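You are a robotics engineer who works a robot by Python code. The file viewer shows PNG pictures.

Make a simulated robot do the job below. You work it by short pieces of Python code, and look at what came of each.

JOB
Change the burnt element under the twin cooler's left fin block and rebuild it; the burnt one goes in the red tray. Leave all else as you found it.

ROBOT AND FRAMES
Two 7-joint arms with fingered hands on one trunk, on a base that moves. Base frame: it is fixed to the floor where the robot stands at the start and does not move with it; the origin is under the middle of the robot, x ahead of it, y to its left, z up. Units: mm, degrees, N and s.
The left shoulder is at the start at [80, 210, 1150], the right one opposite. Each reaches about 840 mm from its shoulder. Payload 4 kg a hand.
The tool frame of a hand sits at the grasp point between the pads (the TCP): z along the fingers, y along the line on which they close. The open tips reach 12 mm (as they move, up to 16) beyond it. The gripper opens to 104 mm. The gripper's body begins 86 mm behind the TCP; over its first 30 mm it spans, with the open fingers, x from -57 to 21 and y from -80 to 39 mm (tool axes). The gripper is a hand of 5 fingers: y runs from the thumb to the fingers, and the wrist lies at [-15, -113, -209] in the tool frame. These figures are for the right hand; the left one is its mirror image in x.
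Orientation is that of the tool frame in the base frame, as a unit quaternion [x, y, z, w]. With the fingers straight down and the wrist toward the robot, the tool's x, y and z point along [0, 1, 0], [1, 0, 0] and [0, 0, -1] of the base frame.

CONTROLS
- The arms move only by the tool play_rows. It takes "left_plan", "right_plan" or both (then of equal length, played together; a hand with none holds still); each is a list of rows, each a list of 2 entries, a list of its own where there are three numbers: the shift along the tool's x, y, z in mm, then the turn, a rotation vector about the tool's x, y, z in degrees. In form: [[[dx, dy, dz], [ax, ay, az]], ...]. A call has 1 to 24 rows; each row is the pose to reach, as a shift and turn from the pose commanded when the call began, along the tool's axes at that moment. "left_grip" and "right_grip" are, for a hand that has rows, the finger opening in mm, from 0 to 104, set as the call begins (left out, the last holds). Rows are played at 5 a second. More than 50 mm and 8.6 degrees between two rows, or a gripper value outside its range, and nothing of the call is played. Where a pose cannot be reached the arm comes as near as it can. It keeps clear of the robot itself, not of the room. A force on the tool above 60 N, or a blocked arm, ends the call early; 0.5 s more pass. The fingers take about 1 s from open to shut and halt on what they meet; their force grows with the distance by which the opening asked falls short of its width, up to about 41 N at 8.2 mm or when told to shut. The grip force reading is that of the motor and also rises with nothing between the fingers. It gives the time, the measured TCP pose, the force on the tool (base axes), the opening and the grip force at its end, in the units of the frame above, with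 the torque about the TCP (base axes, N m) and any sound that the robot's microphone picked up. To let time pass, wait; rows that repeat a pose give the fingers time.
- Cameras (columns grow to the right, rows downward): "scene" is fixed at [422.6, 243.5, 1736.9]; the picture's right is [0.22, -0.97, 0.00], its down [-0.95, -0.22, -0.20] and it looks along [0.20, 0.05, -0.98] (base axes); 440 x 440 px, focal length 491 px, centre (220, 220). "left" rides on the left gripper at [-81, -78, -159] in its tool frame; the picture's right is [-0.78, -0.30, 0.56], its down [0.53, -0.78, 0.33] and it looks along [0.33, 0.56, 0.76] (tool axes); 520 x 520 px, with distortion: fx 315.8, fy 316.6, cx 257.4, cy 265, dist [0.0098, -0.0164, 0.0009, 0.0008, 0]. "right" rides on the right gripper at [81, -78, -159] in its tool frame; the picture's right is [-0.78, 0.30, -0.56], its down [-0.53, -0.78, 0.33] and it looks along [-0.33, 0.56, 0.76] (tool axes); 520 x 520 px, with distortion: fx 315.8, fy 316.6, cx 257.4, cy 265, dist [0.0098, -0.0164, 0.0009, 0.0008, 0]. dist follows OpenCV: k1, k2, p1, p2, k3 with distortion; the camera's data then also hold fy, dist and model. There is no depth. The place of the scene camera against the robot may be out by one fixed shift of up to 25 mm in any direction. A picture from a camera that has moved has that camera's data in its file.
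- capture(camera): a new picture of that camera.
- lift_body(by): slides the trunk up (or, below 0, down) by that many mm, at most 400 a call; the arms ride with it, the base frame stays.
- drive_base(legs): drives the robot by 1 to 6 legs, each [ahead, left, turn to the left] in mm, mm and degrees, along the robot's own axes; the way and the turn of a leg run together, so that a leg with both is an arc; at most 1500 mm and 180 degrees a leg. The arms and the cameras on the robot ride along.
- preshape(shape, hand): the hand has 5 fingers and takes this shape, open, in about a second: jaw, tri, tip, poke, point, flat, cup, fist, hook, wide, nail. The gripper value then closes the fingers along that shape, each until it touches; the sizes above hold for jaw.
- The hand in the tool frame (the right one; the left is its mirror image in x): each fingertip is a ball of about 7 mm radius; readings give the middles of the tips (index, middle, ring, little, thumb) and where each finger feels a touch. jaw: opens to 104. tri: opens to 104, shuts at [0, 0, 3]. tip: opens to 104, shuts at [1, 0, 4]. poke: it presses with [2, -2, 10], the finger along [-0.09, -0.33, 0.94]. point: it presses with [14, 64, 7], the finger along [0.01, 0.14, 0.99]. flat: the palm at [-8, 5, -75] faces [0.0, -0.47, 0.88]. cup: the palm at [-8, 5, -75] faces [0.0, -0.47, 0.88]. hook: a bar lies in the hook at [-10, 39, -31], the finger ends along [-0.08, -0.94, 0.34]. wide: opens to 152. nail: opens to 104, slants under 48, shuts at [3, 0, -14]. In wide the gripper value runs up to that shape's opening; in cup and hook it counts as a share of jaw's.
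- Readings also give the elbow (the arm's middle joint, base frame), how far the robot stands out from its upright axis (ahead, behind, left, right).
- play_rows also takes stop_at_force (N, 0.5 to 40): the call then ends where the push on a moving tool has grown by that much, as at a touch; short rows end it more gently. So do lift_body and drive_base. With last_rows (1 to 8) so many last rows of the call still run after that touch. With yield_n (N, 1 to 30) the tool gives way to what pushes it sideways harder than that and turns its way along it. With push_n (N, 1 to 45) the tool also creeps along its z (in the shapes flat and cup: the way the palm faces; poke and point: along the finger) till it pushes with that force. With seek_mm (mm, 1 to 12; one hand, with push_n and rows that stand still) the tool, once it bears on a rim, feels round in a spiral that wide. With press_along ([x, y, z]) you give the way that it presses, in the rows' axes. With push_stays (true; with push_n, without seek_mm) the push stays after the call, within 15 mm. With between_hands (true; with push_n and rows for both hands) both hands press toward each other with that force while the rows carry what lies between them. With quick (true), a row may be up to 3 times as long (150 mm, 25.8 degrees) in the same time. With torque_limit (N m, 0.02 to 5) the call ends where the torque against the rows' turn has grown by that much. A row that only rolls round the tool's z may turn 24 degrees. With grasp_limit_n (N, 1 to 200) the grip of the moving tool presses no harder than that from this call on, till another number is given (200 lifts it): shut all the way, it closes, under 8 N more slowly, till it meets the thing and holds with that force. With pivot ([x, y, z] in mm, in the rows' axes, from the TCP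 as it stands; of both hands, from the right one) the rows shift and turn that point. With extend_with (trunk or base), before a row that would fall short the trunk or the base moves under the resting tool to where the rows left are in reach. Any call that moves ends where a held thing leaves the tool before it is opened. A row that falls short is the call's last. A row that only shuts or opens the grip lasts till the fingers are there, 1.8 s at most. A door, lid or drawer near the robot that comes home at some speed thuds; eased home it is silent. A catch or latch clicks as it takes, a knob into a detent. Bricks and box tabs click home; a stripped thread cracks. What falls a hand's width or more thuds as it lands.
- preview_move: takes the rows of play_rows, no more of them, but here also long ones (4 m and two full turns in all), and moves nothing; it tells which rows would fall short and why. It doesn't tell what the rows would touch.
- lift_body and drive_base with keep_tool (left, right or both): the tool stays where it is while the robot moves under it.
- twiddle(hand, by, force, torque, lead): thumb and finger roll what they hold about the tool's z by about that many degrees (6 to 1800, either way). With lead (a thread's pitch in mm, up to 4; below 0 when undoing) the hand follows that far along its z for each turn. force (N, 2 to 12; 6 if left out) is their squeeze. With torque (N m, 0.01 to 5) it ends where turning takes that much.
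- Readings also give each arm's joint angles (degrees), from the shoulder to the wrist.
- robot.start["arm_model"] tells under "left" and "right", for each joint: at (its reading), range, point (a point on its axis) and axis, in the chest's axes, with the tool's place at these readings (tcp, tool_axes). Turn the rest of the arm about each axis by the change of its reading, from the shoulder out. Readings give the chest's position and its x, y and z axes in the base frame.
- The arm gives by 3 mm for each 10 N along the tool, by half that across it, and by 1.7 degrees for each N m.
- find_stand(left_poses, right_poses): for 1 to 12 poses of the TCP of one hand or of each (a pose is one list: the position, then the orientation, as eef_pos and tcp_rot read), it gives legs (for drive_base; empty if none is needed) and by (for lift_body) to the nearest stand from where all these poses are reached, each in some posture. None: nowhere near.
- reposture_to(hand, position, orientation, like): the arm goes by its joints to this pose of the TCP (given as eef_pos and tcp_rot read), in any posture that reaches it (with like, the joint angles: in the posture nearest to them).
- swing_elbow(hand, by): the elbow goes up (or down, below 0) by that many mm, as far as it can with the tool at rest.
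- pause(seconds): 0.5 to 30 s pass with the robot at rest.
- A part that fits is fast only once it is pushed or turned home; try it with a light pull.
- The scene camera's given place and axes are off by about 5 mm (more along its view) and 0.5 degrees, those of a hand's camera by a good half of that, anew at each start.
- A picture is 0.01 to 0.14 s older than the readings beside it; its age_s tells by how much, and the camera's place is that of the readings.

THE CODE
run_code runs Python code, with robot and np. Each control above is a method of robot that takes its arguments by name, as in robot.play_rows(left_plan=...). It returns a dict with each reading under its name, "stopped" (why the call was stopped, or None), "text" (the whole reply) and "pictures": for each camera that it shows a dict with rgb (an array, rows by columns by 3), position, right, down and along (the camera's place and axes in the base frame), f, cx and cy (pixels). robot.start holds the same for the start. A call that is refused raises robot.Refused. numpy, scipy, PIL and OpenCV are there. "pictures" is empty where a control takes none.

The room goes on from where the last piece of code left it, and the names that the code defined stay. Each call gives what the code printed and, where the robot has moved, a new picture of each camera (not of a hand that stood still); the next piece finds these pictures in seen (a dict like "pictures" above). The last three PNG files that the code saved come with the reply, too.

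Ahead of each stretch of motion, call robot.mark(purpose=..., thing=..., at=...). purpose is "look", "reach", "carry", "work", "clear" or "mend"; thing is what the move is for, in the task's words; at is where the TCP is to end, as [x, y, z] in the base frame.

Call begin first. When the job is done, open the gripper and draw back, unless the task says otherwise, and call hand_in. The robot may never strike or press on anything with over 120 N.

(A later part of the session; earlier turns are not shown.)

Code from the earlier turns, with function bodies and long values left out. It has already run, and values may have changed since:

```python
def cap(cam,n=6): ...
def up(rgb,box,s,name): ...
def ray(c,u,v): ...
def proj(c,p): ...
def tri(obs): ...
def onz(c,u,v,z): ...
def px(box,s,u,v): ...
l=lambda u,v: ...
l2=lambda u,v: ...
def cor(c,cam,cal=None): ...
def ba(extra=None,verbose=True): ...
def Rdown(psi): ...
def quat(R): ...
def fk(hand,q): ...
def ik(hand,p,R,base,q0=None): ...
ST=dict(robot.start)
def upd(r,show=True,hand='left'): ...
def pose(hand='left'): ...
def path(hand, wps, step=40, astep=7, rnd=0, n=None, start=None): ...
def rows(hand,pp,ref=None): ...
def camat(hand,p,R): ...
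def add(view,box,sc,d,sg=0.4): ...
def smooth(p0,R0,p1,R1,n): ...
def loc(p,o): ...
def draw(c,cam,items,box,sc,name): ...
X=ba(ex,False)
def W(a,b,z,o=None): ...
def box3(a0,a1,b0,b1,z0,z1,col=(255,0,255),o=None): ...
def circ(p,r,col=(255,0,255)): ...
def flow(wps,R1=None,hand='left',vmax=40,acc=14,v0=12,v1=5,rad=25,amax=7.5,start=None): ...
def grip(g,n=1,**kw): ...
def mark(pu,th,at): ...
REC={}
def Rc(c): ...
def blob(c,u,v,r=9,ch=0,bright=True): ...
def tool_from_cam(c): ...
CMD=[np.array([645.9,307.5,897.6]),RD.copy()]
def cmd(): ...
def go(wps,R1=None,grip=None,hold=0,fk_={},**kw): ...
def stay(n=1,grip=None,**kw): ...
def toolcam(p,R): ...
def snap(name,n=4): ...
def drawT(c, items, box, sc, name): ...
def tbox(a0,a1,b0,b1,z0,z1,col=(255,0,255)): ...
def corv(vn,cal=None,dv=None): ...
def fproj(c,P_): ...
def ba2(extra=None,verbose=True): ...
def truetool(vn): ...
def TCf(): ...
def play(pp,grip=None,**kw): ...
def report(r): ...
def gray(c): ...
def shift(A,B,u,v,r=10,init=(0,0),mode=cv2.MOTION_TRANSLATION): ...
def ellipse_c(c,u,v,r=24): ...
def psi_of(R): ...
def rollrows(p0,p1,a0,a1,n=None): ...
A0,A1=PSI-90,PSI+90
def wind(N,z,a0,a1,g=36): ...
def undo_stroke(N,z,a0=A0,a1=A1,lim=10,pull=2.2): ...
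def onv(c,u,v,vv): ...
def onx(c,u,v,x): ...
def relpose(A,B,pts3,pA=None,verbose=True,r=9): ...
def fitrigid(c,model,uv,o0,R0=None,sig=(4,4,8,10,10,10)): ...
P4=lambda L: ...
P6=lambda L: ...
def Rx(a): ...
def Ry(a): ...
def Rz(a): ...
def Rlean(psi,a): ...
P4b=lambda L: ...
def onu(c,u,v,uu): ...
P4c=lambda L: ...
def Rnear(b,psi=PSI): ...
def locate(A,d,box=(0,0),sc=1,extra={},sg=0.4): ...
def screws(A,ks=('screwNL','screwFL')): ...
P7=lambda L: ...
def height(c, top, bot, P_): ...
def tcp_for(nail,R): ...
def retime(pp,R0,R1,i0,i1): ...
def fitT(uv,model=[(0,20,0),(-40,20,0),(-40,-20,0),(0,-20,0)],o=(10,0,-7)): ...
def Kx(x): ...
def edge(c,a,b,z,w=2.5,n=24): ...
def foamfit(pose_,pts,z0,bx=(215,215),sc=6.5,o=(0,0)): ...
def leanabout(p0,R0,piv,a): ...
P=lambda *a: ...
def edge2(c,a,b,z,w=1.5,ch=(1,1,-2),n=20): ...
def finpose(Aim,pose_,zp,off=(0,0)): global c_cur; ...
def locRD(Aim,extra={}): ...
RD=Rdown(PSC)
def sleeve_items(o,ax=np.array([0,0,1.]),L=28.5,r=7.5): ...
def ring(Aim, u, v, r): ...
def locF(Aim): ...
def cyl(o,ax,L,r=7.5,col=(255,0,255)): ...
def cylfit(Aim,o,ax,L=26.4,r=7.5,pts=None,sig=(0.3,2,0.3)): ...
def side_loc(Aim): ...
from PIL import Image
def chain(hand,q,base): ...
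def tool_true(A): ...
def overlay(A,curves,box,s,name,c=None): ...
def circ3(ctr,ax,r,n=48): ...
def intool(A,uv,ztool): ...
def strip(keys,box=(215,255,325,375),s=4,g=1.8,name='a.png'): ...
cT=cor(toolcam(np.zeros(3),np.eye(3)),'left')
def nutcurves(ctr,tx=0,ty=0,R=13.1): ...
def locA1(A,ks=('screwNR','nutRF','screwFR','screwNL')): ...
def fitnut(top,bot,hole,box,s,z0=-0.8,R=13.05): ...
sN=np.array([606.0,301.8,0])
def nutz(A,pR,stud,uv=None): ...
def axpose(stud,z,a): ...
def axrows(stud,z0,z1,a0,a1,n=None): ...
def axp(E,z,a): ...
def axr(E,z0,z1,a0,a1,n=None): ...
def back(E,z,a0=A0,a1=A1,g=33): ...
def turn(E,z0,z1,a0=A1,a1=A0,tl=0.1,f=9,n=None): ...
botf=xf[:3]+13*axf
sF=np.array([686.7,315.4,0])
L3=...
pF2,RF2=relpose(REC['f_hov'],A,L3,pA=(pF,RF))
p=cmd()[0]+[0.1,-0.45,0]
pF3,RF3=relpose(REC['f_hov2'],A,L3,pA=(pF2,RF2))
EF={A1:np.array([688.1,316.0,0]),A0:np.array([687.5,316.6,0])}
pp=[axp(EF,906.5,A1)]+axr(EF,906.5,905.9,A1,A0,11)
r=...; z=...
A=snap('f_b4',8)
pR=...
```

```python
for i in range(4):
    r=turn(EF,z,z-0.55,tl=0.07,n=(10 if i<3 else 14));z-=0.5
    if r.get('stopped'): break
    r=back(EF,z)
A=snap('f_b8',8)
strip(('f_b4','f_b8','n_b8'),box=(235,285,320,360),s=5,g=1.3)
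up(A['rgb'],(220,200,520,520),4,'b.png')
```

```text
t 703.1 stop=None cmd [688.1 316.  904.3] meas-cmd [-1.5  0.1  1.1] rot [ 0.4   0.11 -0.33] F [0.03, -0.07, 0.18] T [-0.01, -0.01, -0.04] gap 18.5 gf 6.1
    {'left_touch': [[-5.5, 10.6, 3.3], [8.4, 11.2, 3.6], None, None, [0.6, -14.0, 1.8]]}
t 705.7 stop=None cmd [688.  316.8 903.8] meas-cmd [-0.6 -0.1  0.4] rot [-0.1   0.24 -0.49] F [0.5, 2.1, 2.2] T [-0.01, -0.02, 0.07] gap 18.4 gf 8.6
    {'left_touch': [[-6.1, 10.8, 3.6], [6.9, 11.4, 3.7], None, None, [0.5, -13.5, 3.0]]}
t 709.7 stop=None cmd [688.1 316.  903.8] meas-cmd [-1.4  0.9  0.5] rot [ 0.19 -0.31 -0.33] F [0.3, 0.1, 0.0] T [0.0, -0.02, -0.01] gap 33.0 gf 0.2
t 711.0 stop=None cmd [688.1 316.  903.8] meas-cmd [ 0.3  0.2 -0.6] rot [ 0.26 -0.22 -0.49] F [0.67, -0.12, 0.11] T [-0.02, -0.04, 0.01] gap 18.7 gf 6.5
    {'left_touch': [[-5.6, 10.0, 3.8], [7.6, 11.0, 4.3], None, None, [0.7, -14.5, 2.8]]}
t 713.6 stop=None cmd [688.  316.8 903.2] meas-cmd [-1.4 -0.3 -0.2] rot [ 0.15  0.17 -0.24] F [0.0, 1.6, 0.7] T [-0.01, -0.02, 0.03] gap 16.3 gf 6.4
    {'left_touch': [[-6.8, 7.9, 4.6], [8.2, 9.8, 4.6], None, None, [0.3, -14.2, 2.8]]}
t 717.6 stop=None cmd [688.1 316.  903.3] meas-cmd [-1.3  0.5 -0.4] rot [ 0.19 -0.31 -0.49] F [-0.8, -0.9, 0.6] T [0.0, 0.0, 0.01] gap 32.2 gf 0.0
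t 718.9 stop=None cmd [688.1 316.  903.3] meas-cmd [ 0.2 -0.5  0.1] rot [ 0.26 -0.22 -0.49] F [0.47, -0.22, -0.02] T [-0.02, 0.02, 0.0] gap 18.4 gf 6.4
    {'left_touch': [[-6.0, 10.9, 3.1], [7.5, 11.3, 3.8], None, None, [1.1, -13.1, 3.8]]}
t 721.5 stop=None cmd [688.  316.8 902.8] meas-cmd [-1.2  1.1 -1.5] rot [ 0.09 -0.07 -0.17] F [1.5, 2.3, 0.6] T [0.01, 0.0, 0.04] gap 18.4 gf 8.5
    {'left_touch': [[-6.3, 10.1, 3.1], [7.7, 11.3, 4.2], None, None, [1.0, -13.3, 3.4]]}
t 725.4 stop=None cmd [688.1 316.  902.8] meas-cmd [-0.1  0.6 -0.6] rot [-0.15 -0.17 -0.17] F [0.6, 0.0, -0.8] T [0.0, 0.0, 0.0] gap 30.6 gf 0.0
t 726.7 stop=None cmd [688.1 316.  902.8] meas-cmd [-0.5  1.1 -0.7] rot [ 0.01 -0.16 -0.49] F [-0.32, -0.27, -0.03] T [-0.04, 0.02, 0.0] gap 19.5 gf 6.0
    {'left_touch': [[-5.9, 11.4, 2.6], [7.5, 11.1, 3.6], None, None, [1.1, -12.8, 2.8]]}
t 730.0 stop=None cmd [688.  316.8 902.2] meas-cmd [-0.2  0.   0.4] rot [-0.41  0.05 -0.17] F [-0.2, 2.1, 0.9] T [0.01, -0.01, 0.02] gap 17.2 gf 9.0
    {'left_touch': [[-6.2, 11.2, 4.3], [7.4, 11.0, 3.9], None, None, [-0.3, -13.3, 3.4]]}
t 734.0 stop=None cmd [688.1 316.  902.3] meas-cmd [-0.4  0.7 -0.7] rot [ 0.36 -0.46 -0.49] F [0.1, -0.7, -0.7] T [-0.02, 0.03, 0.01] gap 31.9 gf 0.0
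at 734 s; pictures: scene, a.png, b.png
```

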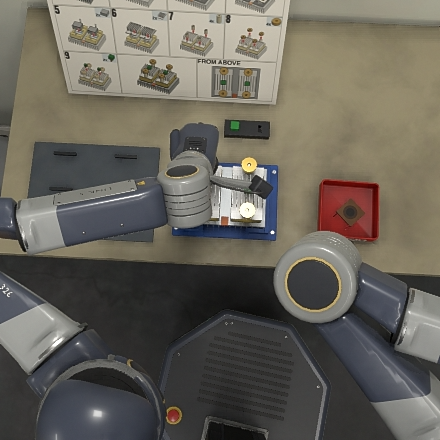

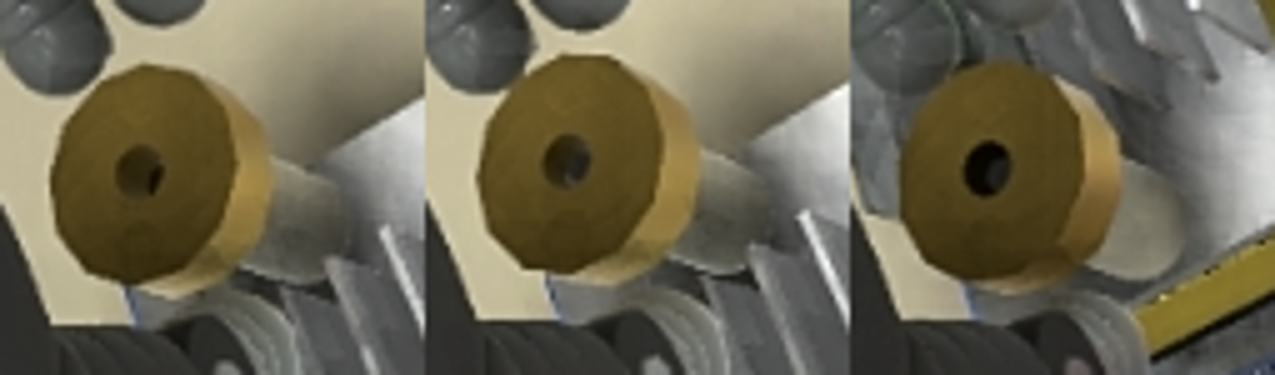

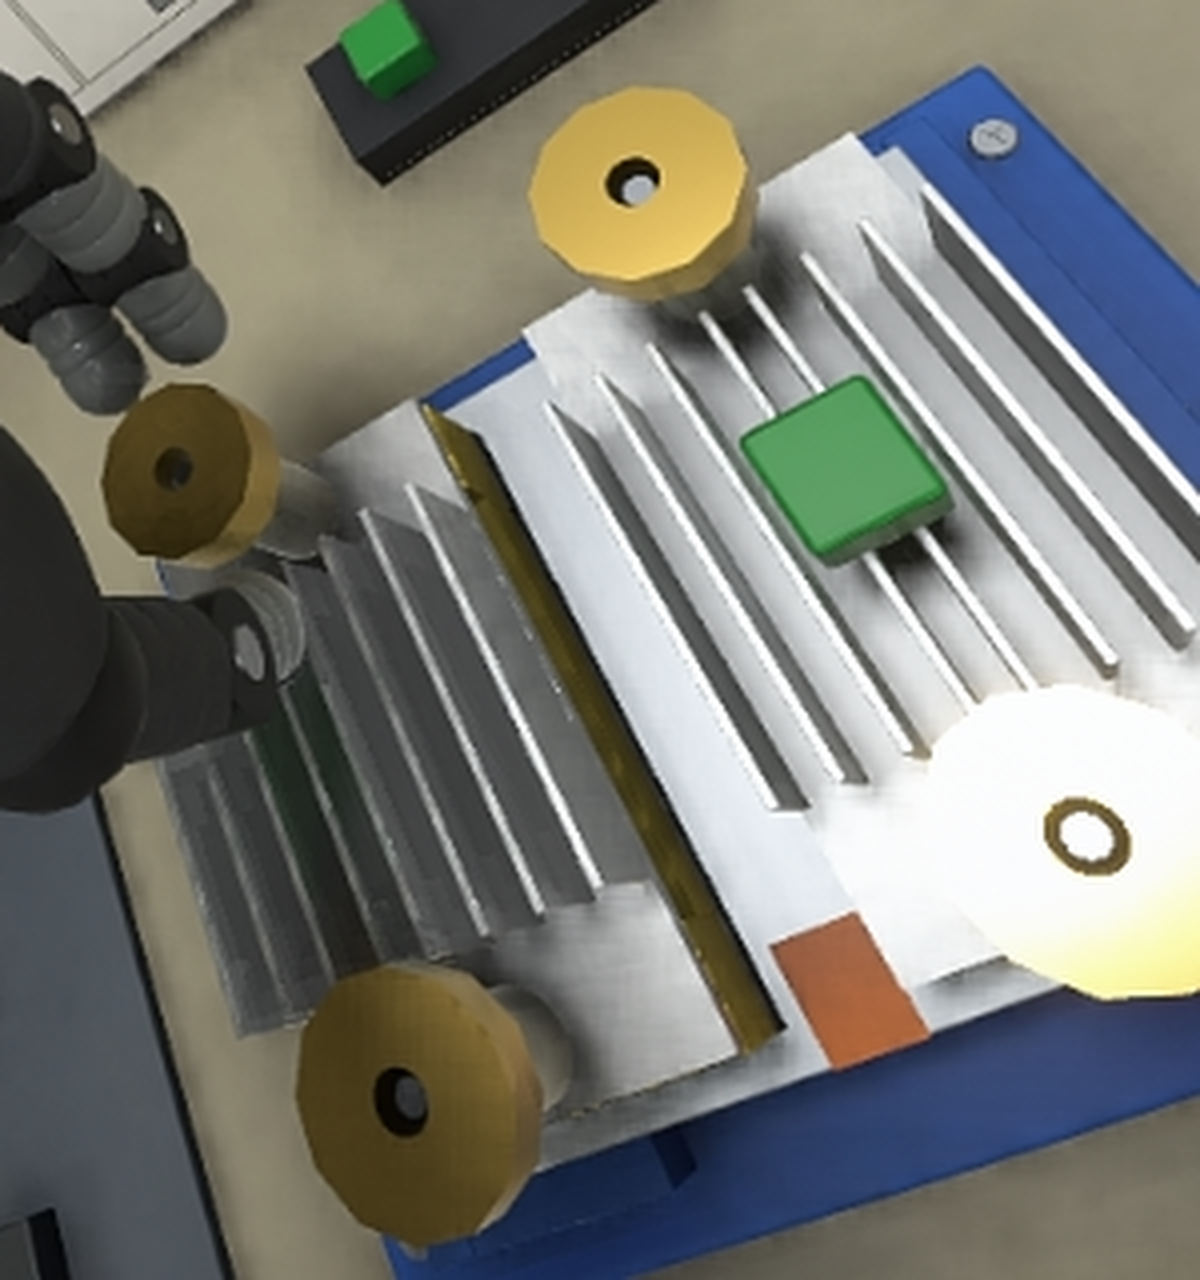

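```python
r=turn(EF,902.3,901.8,tl=0.09,n=20)
p_,R_=pose();print('psi',np.degrees(np.arctan2(R_[1,0],R_[0,0])))
A=snap('f_t9',6)
up(A['rgb'],(215,265,325,375),7,'a.png')
```

```text
t 735.3 stop=None cmd [688.1 316.  902.3] meas-cmd [-1.3 -0.6 -0.5] rot [ 0.26 -0.22 -0.49] F [-0.6, -0.31, 0.16] T [-0.03, 0.03, 0.02] gap 18.4 gf 9.1
    {'left_touch': [[-6.3, 12.6, 3.9], [8.1, 12.2, 4.0], None, None, [0.5, -13.4, 2.2]]}
planned end [688.  316.8 901.8]
t 738.3 stop=stopped in row 12 (left hand): the torque grew by the amount asked; the commanded pose is now the measured one cmd [688.1 316.  902.3] meas-cmd [0.2 0.7 0.3] rot [  0.19  -0.18 -94.28] F [2.6, 0.0, 0.2] T [0.04, 0.03, 0.07] gap 17.3 gf 9.1
    {'left_touch': [[-7.5, 11.7, 4.5], [5.6, 10.8, 3.7], None, None, [-1.1, -12.1, 3.1]]}
psi -1.7187513597174462
at 738 s; pictures: scene, left, a.png
```

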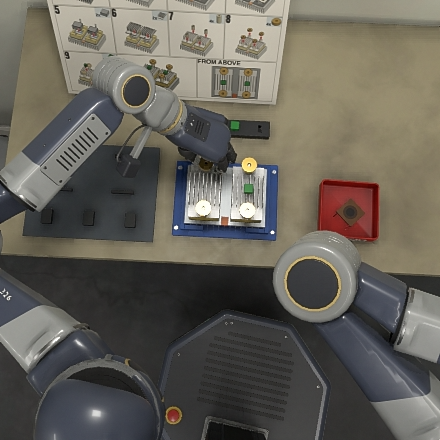

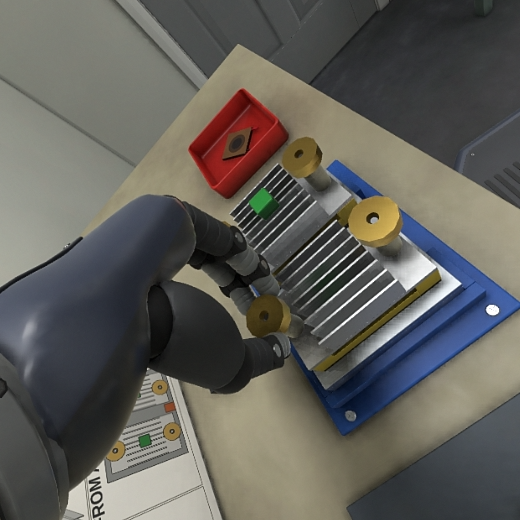

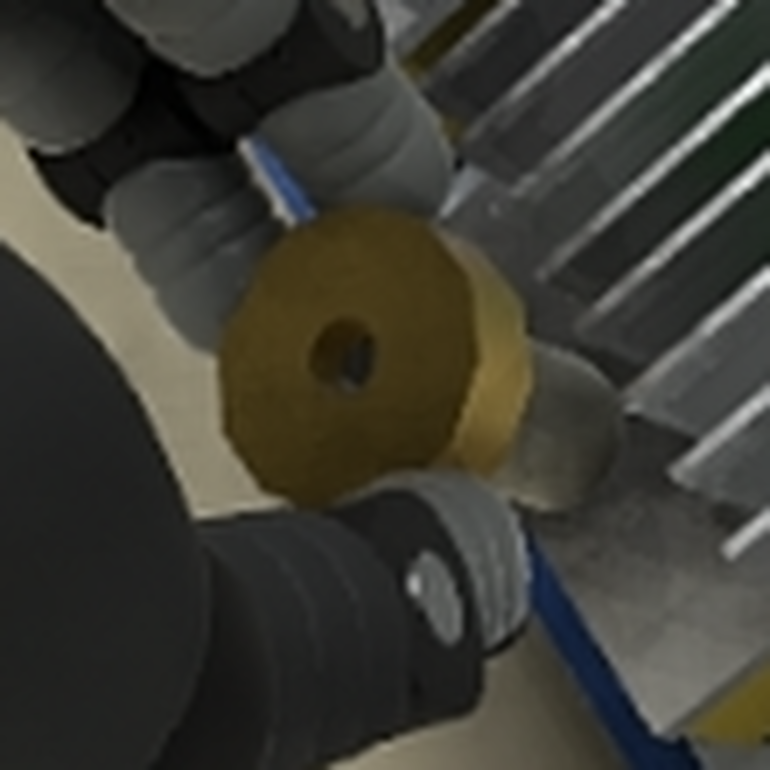

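```python
CMD[0],CMD[1]=pose();A['cmd']=cmd()
pR=locF(A);print(nutz(A,pR,sF))
a0=-1.7
p=cmd()[0]
pp=[(p+[0.3,0,0],Rdown(a0-2.5*i)) for i in range(1,8)]
pp+=[pp[-1]]*2
r=play(pp,torque_limit=0.07)
p_,R_=pose();print('psi',np.degrees(np.arctan2(R_[1,0],R_[0,0])))
if r.get('stopped'): CMD[0],CMD[1]=pose()
B=snap('f_t10',6)
strip(('f_t9','f_t10'),box=(225,275,315,365),s=7,g=1.5)
```

```text
rms 0.15 true [4.270e+01 9.000e-01 9.027e+02] true-cmd [-0.16  0.04  0.14] [-0.06  0.    0.06]
(np.float64(903.3), array([0.4, 0.3]), array([263.7 , 316.06]))
planned end [688.6 316.7 902.6]
t 740.4 stop=stopped in row 5 (left hand): the torque grew by the amount asked; the commanded pose is now the measured one cmd [688.6 316.7 902.6] meas-cmd [ 1.9 -0.5 -1.8] rot [-0.22  0.12 -7.62] F [2.3, -0.4, -0.3] T [0.01, -0.02, 0.1] gap 17.5 gf 8.9
    {'left_touch': [[-8.4, 13.0, 4.6], [4.7, 10.9, 2.5], None, None, [-0.1, -12.2, 3.5]]}
psi -11.820329646353002
at 740 s; pictures: scene, left, a.png
```

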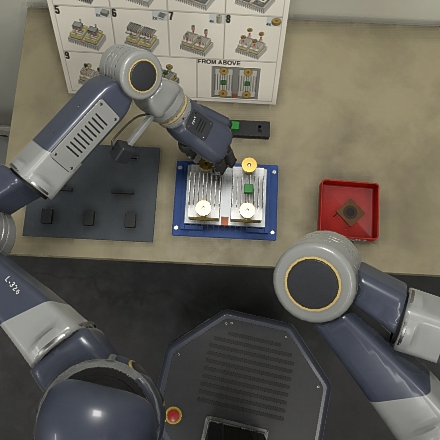

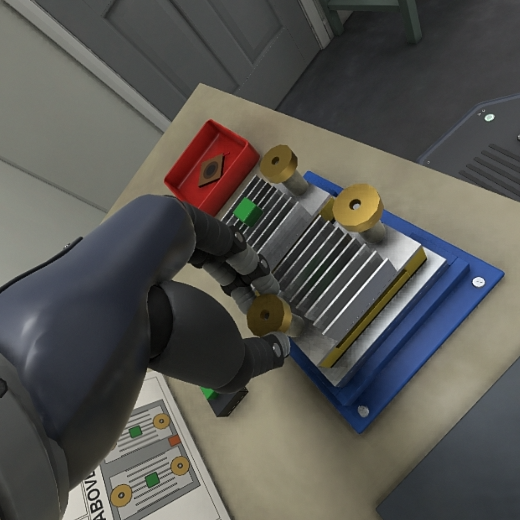

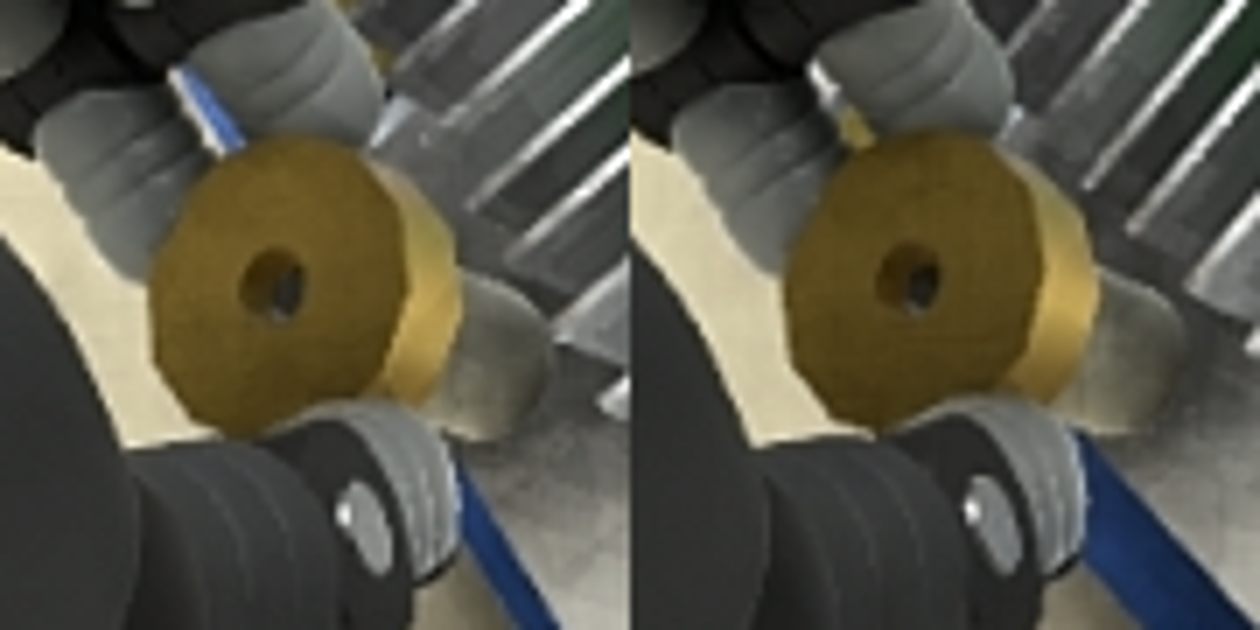

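```python
B['cmd']=cmd();pR=locF(B);print(nutz(B,pR,sF))
CMD[0]=pR[0].copy();CMD[1]=pR[1].copy()
mark('clear','far thumb nut',(cmd()[0]+[0,0,20]).tolist())
r=stay(1,grip=35)
mark('reach','near thumb nut',[606,302,902.4])
tN=np.array([606.2,301.8,902.6])
r=go([cmd()[0]+[0,0,22],tN+[0,0,22],tN+[0,0,12]],Rdown(15),fk_=dict(vmax=22,v0=6,v1=4,rad=8))
A=snap('n_re',6);pR=locate(A,{},extra=screws(A));print('stud in tool',(pR[1].T@(sN-pR[0]))[:2])
up(A['rgb'],(215,265,335,375),7,'a.png')
```

```text
rms 0.06 true [4.350e+01 6.000e-01 9.028e+02] true-cmd [-1.56  0.31  1.97] [-0.02 -0.09 -0.  ]
(np.float64(903.4), array([0.2, 0.3]), array([264.66, 315.18]))
t 741.9 stop=None cmd [688.9 316.5 902.8] meas-cmd [ 0.1  0.6 -1.2] rot [-0.1   0.11 -0.11] F [1.03, -0.22, -0.28] T [0.01, -0.01, -0.01] gap 33.5 gf 0.0
t 743.6 stop=None cmd [606.2 301.8 914.6] meas-cmd [-0.6  1.5 -0.3] rot [ 0.01 -0.11 -0.41] F [-0.2, 0.0, -0.3] T [0.0, -0.03, 0.02] gap 33.6 gf 0.1
rms 0.18 true [-40.9  -0.  915.7] true-cmd [-0.36  0.27  1.12] [ 0.11  0.   -0.35]
stud in tool [-0.32899617  1.92915556]
at 744 s; pictures: scene, left, a.png
```

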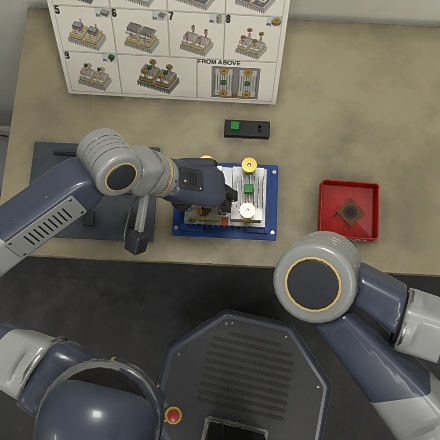

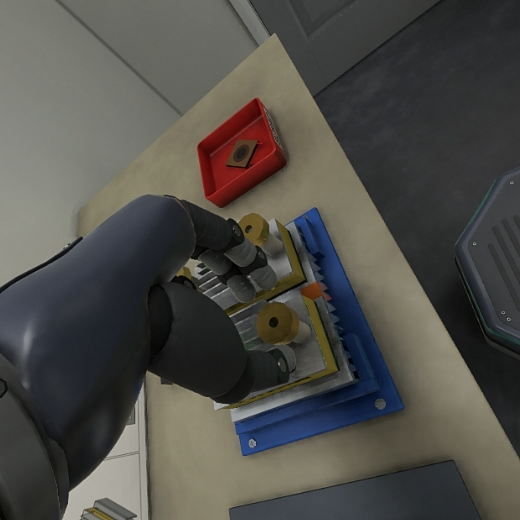

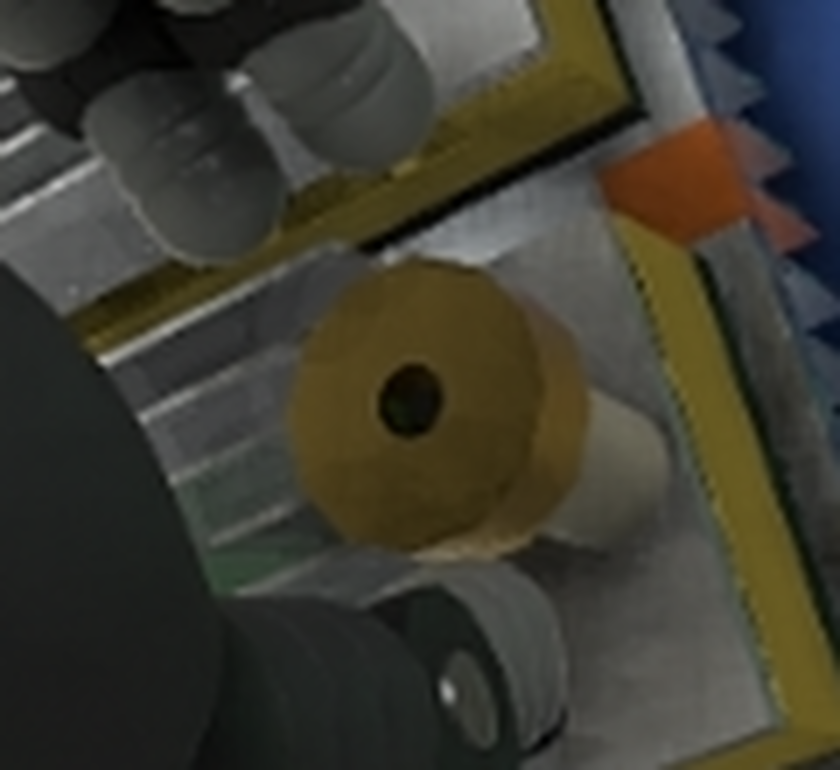

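```python
p=np.array([606.4,301.7,901.6])
r=go([p],Rdown(15),fk_=dict(vmax=7,v0=4,v1=2))
r=stay(2,grip=0,grasp_limit_n=9)
A=snap('n_re1',6)
mark('work','near thumb nut',p.tolist())
pp=[(p,Rdown(15-3*i)) for i in range(1,13)]
r=play(pp,torque_limit=0.13)
p_,R_=pose();print('psi',np.degrees(np.arctan2(R_[1,0],R_[0,0])))
if r.get('stopped'): CMD[0],CMD[1]=pose()
B=snap('n_re2',6);pR=locate(B,{},extra=screws(B));print(nutz(B,pR,sN))
strip(('n_re1','n_re2'),box=(225,275,315,365),s=7,g=1.5)
```

```text
t 744.6 stop=None cmd [606.4 301.7 901.6] meas-cmd [-0.6  0.   1.7] rot [-0.08 -0.24 -0.52] F [0.9, -0.4, -1.1] T [0.02, 0.02, 0.01] gap 33.6 gf 0.1
t 745.9 stop=None cmd [606.4 301.7 901.6] meas-cmd [-0.3 -0.3  0.3] rot [-0.08 -0.24 -0.52] F [0.36, -0.69, 0.24] T [0.0, 0.0, 0.02] gap 20.9 gf 7.7
    {'left_touch': [[-7.8, 9.2, 3.9], [6.2, 9.8, 2.9], None, None, [-0.6, -15.3, 2.2]]}
planned end [606.4 301.7 901.6]
t 749.7 stop=stopped in row 9 (left hand): the torque grew by the amount asked; the commanded pose is now the measured one cmd [606.4 301.7 901.6] meas-cmd [-0.4  0.   0.6] rot [ -0.1   -0.13 -22.55] F [1.6, -2.4, 1.2] T [0.04, 0.0, 0.12] gap 17.9 gf 9.2
    {'left_touch': [[-5.7, 10.8, 4.1], [6.1, 10.6, 4.2], None, None, [0.8, -13.9, 1.3]]}
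psi -10.554699567136744
rms 0.11 true [-4.060e+01 -4.000e-01  9.024e+02] true-cmd [0.16 0.03 0.2 ] [-0.02  0.12  0.03]
(np.float64(902.8), array([ 0. , -0.1]), array([263.22, 318.2 ]))
at 750 s; pictures: scene, left, a.png
```

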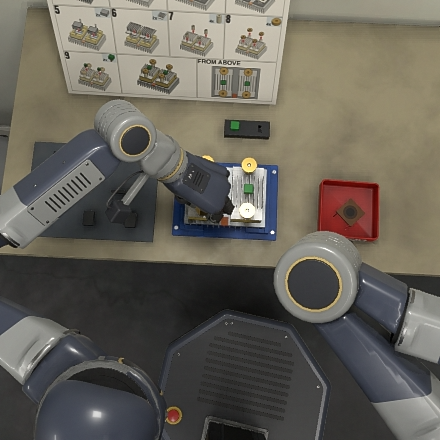

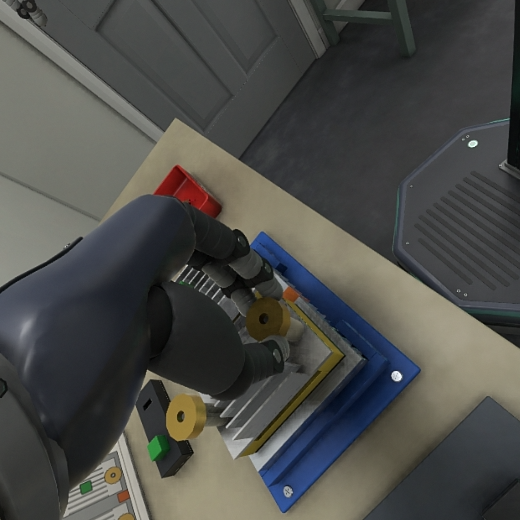

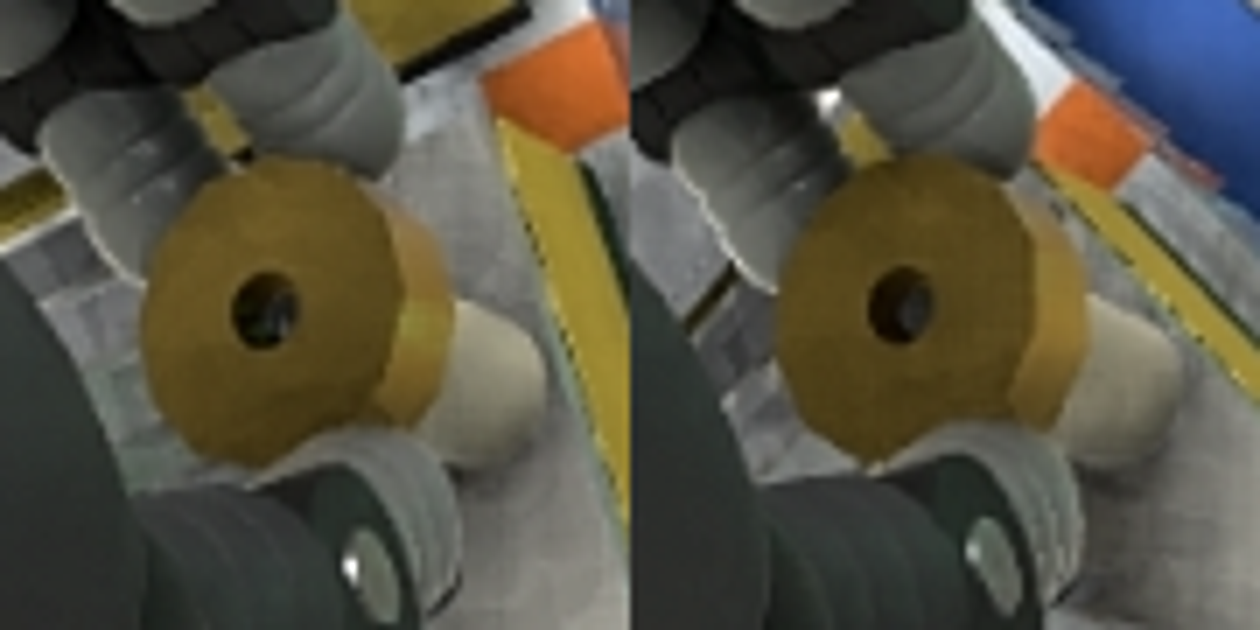

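```python
for k,v in REC.items():
    if 'probe' in k.lower():
        if isinstance(v,dict):
            print(k,list(v.keys()),[np.round(x,2).tolist() for x in v.get('cmd',[])][:1],v.get('tips'),tool_from_cam(v)[0].round(1))
        else: print(k,v)
ims=[np.array(Image.fromarray(np.clip(REC[k]['rgb'],0,255).astype(np.uint8)).crop((200,240,360,400)).resize((480,480),Image.BICUBIC)) for k in('probe_src_img','probe_up','probe_in_holder')]
Image.fromarray(np.hstack(ims)).save('a.png')
Image.fromarray(np.hstack([np.clip(REC[k]['rgb'],0,255).astype(np.uint8) for k in('probe_src_img','probe_up','probe_in_holder')])).save('b.png')
```

```text
probe_src (array([644.6, 308.6, 898. ]), array([[ 0.9867122 ,  0.16246846,  0.00174151],
       [ 0.16245966, -0.98670553,  0.00436483],
       [ 0.00242751, -0.0040239 , -0.99998896]]))
probe_src_img ['position', 'right', 'down', 'along', 'f', 'cx', 'cy', 'fy', 'dist', 'model', 'age_s', 'rgb', 'cmd'] [[645.9, 307.5, 897.6]] None [645.8 308.1 899. ]
probe_up ['position', 'right', 'down', 'along', 'f', 'cx', 'cy', 'fy', 'dist', 'model', 'age_s', 'rgb', 'cmd', 'tips'] [[645.9, 307.5, 955.6]] [[-1.1, 10.8, 3.9], [9.1, -1.7, -59.4], [24.7, -5.2, -64.6], [37.4, -5.7, -69.7], [0.0, -12.8, 2.8]] [643.4 308.8 955.7]
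probe_in_holder ['position', 'right', 'down', 'along', 'f', 'cx', 'cy', 'fy', 'dist', 'model', 'age_s', 'rgb', 'cmd', 'tips'] [[798.5, 284.5, 828.6]] [[-2.4, 11.1, 4.4], [9.1, -1.7, -59.4], [24.9, -4.9, -64.8], [37.4, -5.7, -69.7], [0.2, -12.8, 2.8]] [798.4 285.1 829.3]
probe_park (array([797.06775129, 283.78321612, 828.3       ]), array([[ 0.98699637,  0.16074257,  0.        ],
       [ 0.16074257, -0.98699637,  0.        ],
       [ 0.        ,  0.        , -1.        ]]))
at 750 s; pictures: a.png, b.png
```

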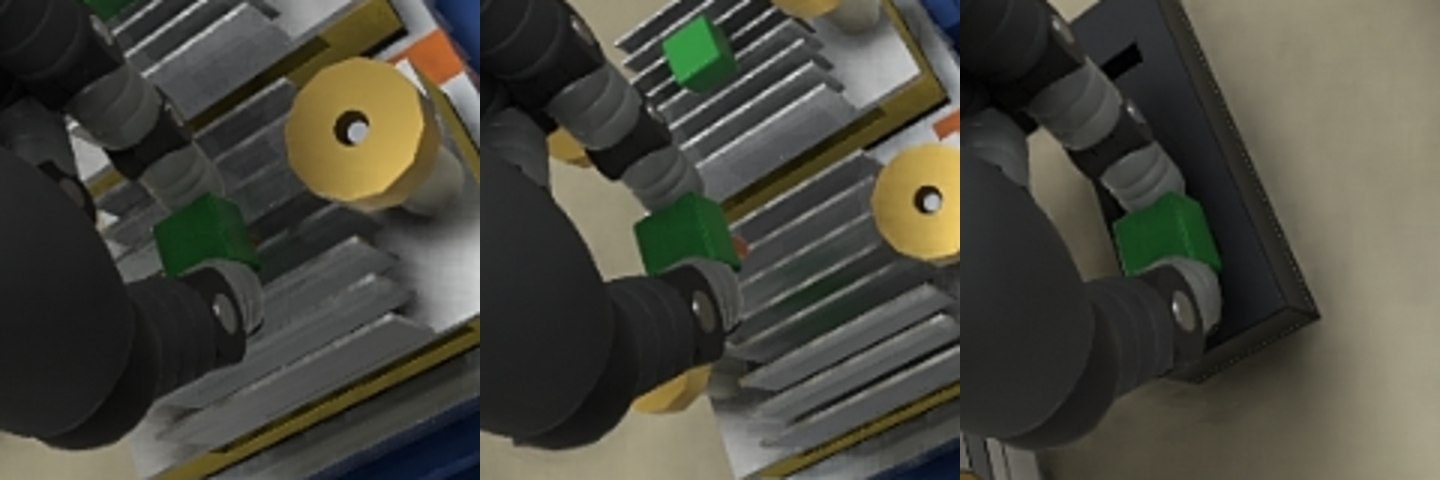

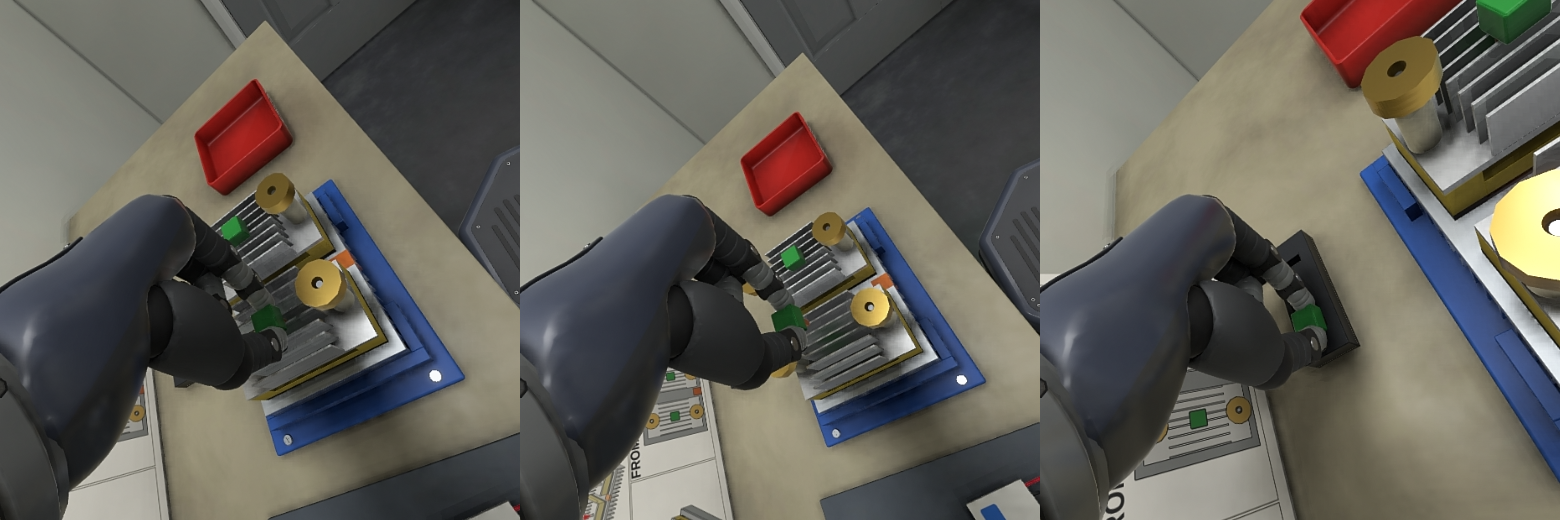

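```python
CMD[0]=pR[0].copy()+[0.3,-0.2,-0.6];CMD[1]=pR[1].copy()
mark('clear','near thumb nut',(cmd()[0]+[0,0,30]).tolist())
r=stay(1,grip=36)
PP=np.array([797.5,284.0,828.3])
mark('reach','green probe',PP.tolist())
pp=flow([cmd()[0]+[0,0,34],np.array([770,288,936.]),PP+[0,0,38]],RD,start=cmd(),vmax=36,v0=6,v1=5,rad=25)
print(len(pp),robot.preview_move(left_plan=rows('left',pp,cmd()))['text'])
r=play(pp)
r=upd(robot.preshape(shape='tip',hand='left'),False);report(r)
A=snap('p_hov',6)
up(A['rgb'],(215,255,375,395),6,'a.png')
```

```text
t 751.2 stop=None cmd [606.5 301.5 901.8] meas-cmd [-0.6  0.1 -0.5] rot [-0.08  0.12 -0.14] F [0.61, -0.57, -0.28] T [0.02, 0.01, 0.01] gap 37.8 gf 0.0
10 every row is in reach
left fingertips at the last pose, as now bent (base frame): [[793.0, 259.0, 863.0], [810.0, 262.0, 863.0], [820.0, 296.0, 925.0], [832.0, 299.0, 930.0], [793.0, 311.0, 865.0]]
t 754.3 stop=None cmd [797.5 284.  866.3] meas-cmd [0.4 3.2 1.7] rot [-0.01  0.11 -0.05] F [-0.2, 0.4, 0.1] T [-0.01, 0.0, -0.02] gap 37.2 gf 0.0
t 755.2 stop=None cmd [797.5 284.  866.3] meas-cmd [0.4 3.3 1.7] rot [-0.01  0.11 -0.05] F [-0.4, 0.1, 0.6] T [-0.04, 0.0, -0.03] gap 95.3 gf 0.0
at 755 s; pictures: scene, left, a.png
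```

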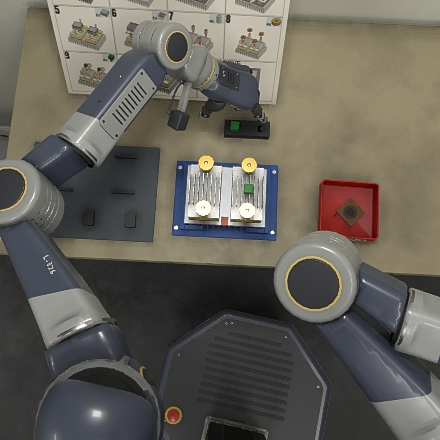

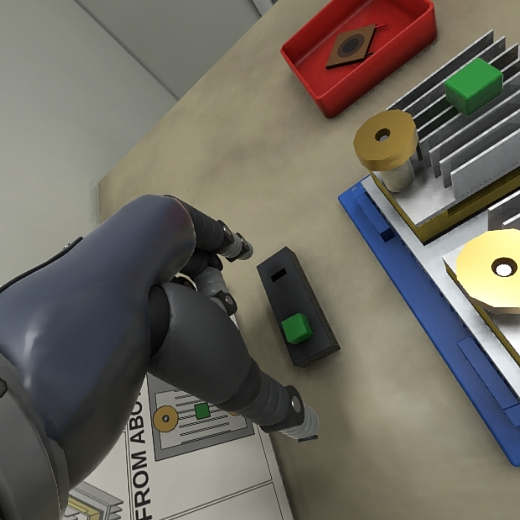

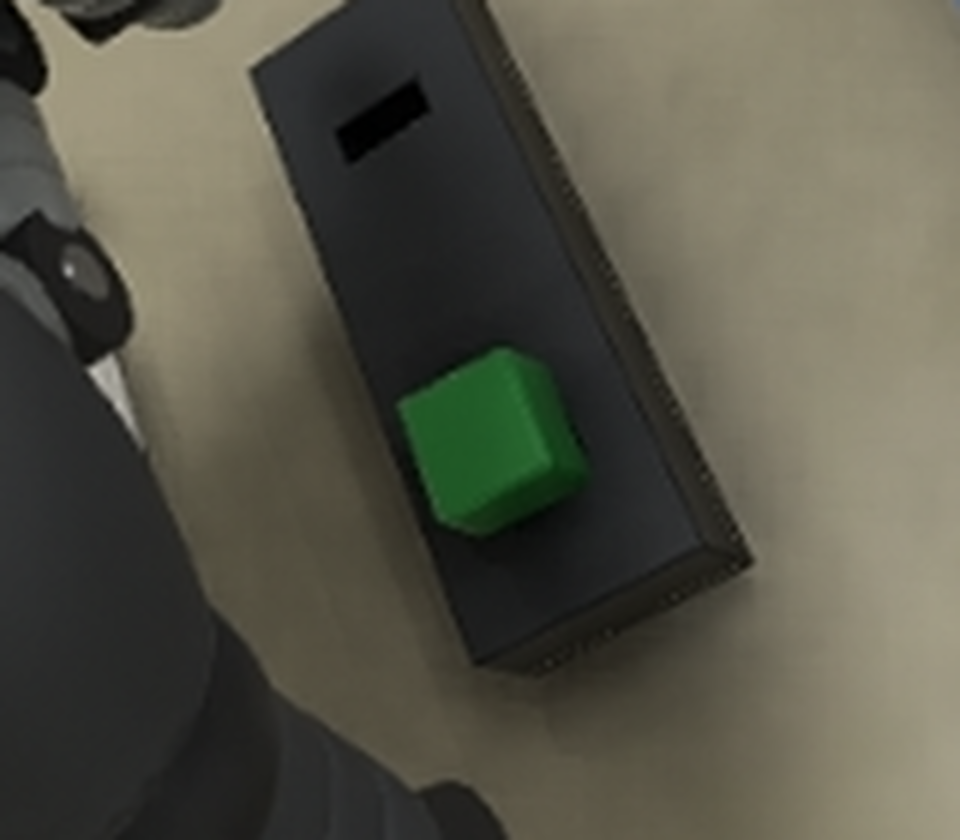

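```python
c=cor(A,'left')
ex={'nutRF':blob(A,*proj(c,X['nutRF']),r=9,bright=False),'screwFL':blob(A,*proj(c,X['screwFL']),r=8) if 12<proj(c,X['screwFL'])[0]<508 else None}
ex={k:v for k,v in ex.items() if v is not None};print(ex,proj(c,X['nutRF']),proj(c,X['nutLF']),proj(c,X['holderR']))
pP,RP=locate(A,{'holderR':(382,120)},(215,255),6,extra={'nutRF':(382.3,134.6),'nutLF':(504.3,266.5)})
cP=cor(toolcam(pP,RP),'left')
Q=np.array([onz(cP,*px((215,255),6,*q),828.9) for q in[(398,405),(503,346),(553,462),(440,520)]]);print(Q,Q.mean(0))
print('yaw',np.degrees(np.arctan2(*(Q[0]-Q[1])[1::-1])),np.degrees(np.arctan2(*(Q[3]-Q[2])[1::-1])),np.degrees(np.arctan2(*(Q[2]-Q[1])[1::-1]))-90,np.degrees(np.arctan2(*(Q[3]-Q[0])[1::-1]))-90)
print('in tool',RP.T@(Q.mean(0)-pP))
ims=[np.array(Image.fromarray(np.clip(REC[k]['rgb']*1.5,0,255).astype(np.uint8)).crop((240,295,295,350)).resize((440,440),Image.BICUBIC)) for k in('probe_src_img','probe_up','probe_in_holder')]
Image.fromarray(np.hstack(ims)).save('a.png')
```

```text
{'nutRF': array([381.95, 133.98])} [380.28922762 135.28176065] [501.51072403 267.0691894 ] [276.6035783  275.11703743]
rms 0.18 true [145.7 -45.5 868.7] true-cmd [-0.13  3.86  2.37] [-0.02  0.14 -0.02]
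[[806.3 279.1 828.9]
 [791.3 276.9 828.9]
 [788.7 291.7 828.9]
 [804.1 293.8 828.9]] [797.6   285.375 828.9  ]
yaw 8.343891584033265 7.765166018425427 9.963804189906824 8.511705138424432
in tool [-0.08724289  2.49169103 39.76643137]
at 755 s; pictures: a.png
```

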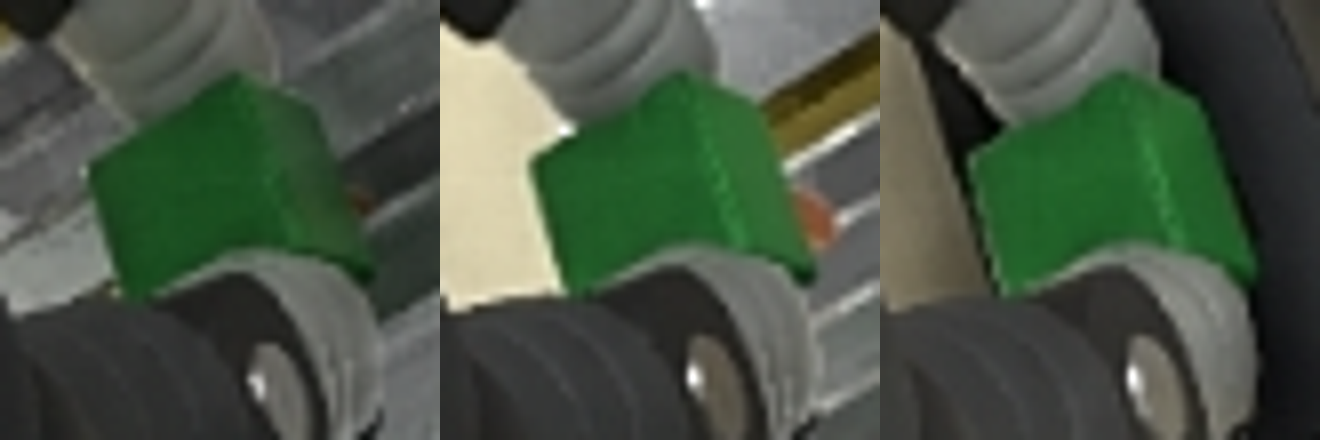

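```python
a_=onz(cT,*px((240,295),8,92,160),-0.5);b_=onz(cT,*px((240,295),8,242,70),-0.5);ref=(a_+b_)/2+[0,-7.4,0];print(a_,b_,ref)
errP=np.array([-0.1,3.7,2.0])
tP=Q.mean(0)-RD@np.array([-0.5,ref[1],0]);tP[2]=829.6
tc=tP-errP;print(tP,tc)
mark('reach','green probe',tP.tolist())
r=go([tc+[0,0,20],tc+[0,0,7]],RD,grip=30,hold=1,fk_=dict(vmax=7,v0=5,v1=3))
A=snap('p_hov2',6)
pP2,RP2=relpose(REC['p_hov'],A,[X['nutRF'],X['nutLF'],X['holderR'],Q.mean(0),X['greenR'],X['screwFR'],onz(cP,340,349,802),onz(cP,257,266,816.8),onz(cP,338,197,806)],pA=(pP,RP))
print('head in tool',RP2.T@(Q.mean(0)-pP2),ST['left_fingertips'])
up(A['rgb'],(215,265,335,385),7,'a.png')
```

```text
[ 6.9  6.4 -0.5] [-7.6  6.2 -0.5] [-0.35 -1.1  -0.5 ]
[798.27382016 284.37202124 829.6       ] [798.37382016 280.67202124 827.6       ]
t 757.0 stop=None cmd [798.4 280.7 834.6] meas-cmd [-0.2  1.3  1.5] rot [ 0.    0.   -0.05] F [-0.7, -0.3, -0.6] T [-0.01, 0.01, 0.01] gap 29.5 gf 0.0
n 4 rms 0.17 true [797.6 282.4 836.9] [145.1 -51.  836.9] true-cmd [-0.73  1.7   2.27] [ 0.    0.04 -0.  ]
head in tool [ 0.45279433 -2.96656148  7.96901659] [[-0.6, 18.0, 3.7], [9.4, -4.2, -47.8], [25.3, -6.7, -55.5], [36.1, -7.6, -63.2], [1.0, -21.6, 1.9]]
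at 757 s; pictures: scene, left, a.png
```

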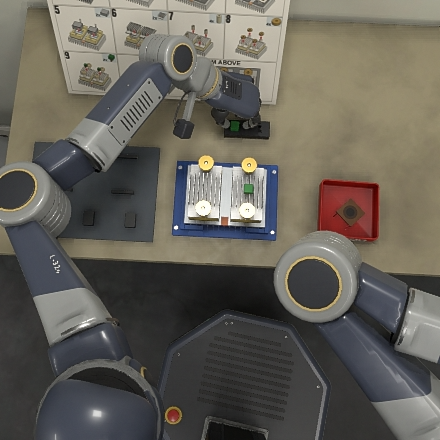

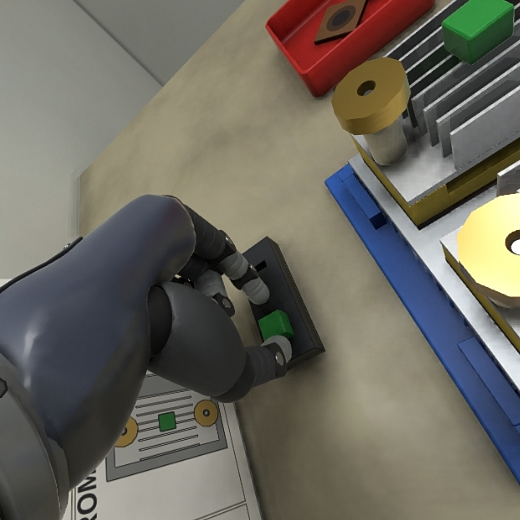

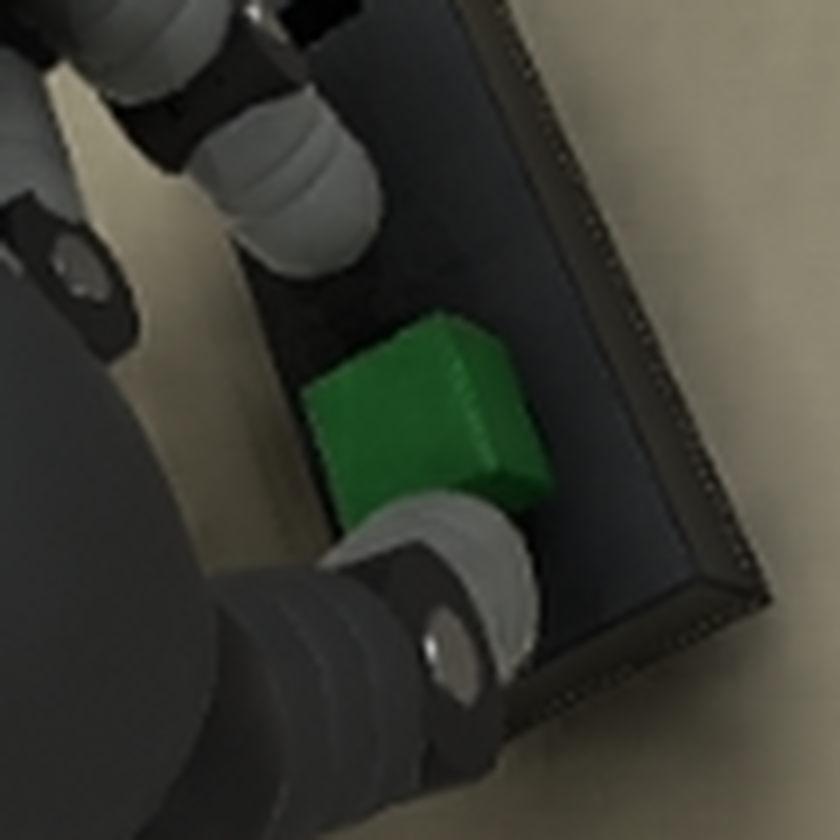

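```python
q=[onz(cT,*px((215,265),7,*t),8.) for t in[(302,392),(441,312),(497,470)]];hc=(q[0]+q[2])/2;print(q,hc)
d=np.array([hc[0]*0.5+0.45*0.5+0.3,hc[1]*0.5-2.97*0.5+1.1,7.5]);print(d)
r=go([cmd()[0]+RD@d],RD,fk_=dict(vmax=4,v0=3,v1=2),stop_at_force=2.5)
r=stay(3,grip=0,grasp_limit_n=12)
A=snap('p_grip',6);print(ST['left_fingertips'])
strip(('probe_in_holder','p_grip'),box=(235,285,300,355),s=8,g=1.5)
```

```text
[array([8.3, 4.8, 8. ]), array([-7.3,  4.4,  8. ]), array([ -6.9, -10.8,   8. ])] [ 0.7 -3.   8. ]
[ 0.875 -1.885  7.5  ]
t 757.9 stop=None cmd [798.9 282.7 827.1] meas-cmd [-0.1  1.9  1.3] rot [-0.12  0.1  -0.05] F [0.3, -0.4, 1.7] T [-0.03, 0.0, -0.01] gap 28.1 gf 0.0
    {'left_touch': [[-2.8, 22.6, 11.8], None, None, None, None]}
t 759.1 stop=None cmd [798.9 282.7 827.1] meas-cmd [-0.5  2.3  1.7] rot [-0.01  0.11 -0.05] F [-0.24, 0.91, 3.24] T [0.0, 0.03, -0.01] gap 7.5 gf 12.5
    {'left_touch': [[-1.0, 9.4, 6.2], None, None, None, [-1.0, -9.1, 4.9]]}
[[-1.3, 11.9, 4.2], [9.2, -4.0, -48.5], [25.3, -6.7, -55.5], [36.3, -7.8, -62.9], [0.6, -14.6, 3.8]]
at 759 s; pictures: scene, left, a.png
```

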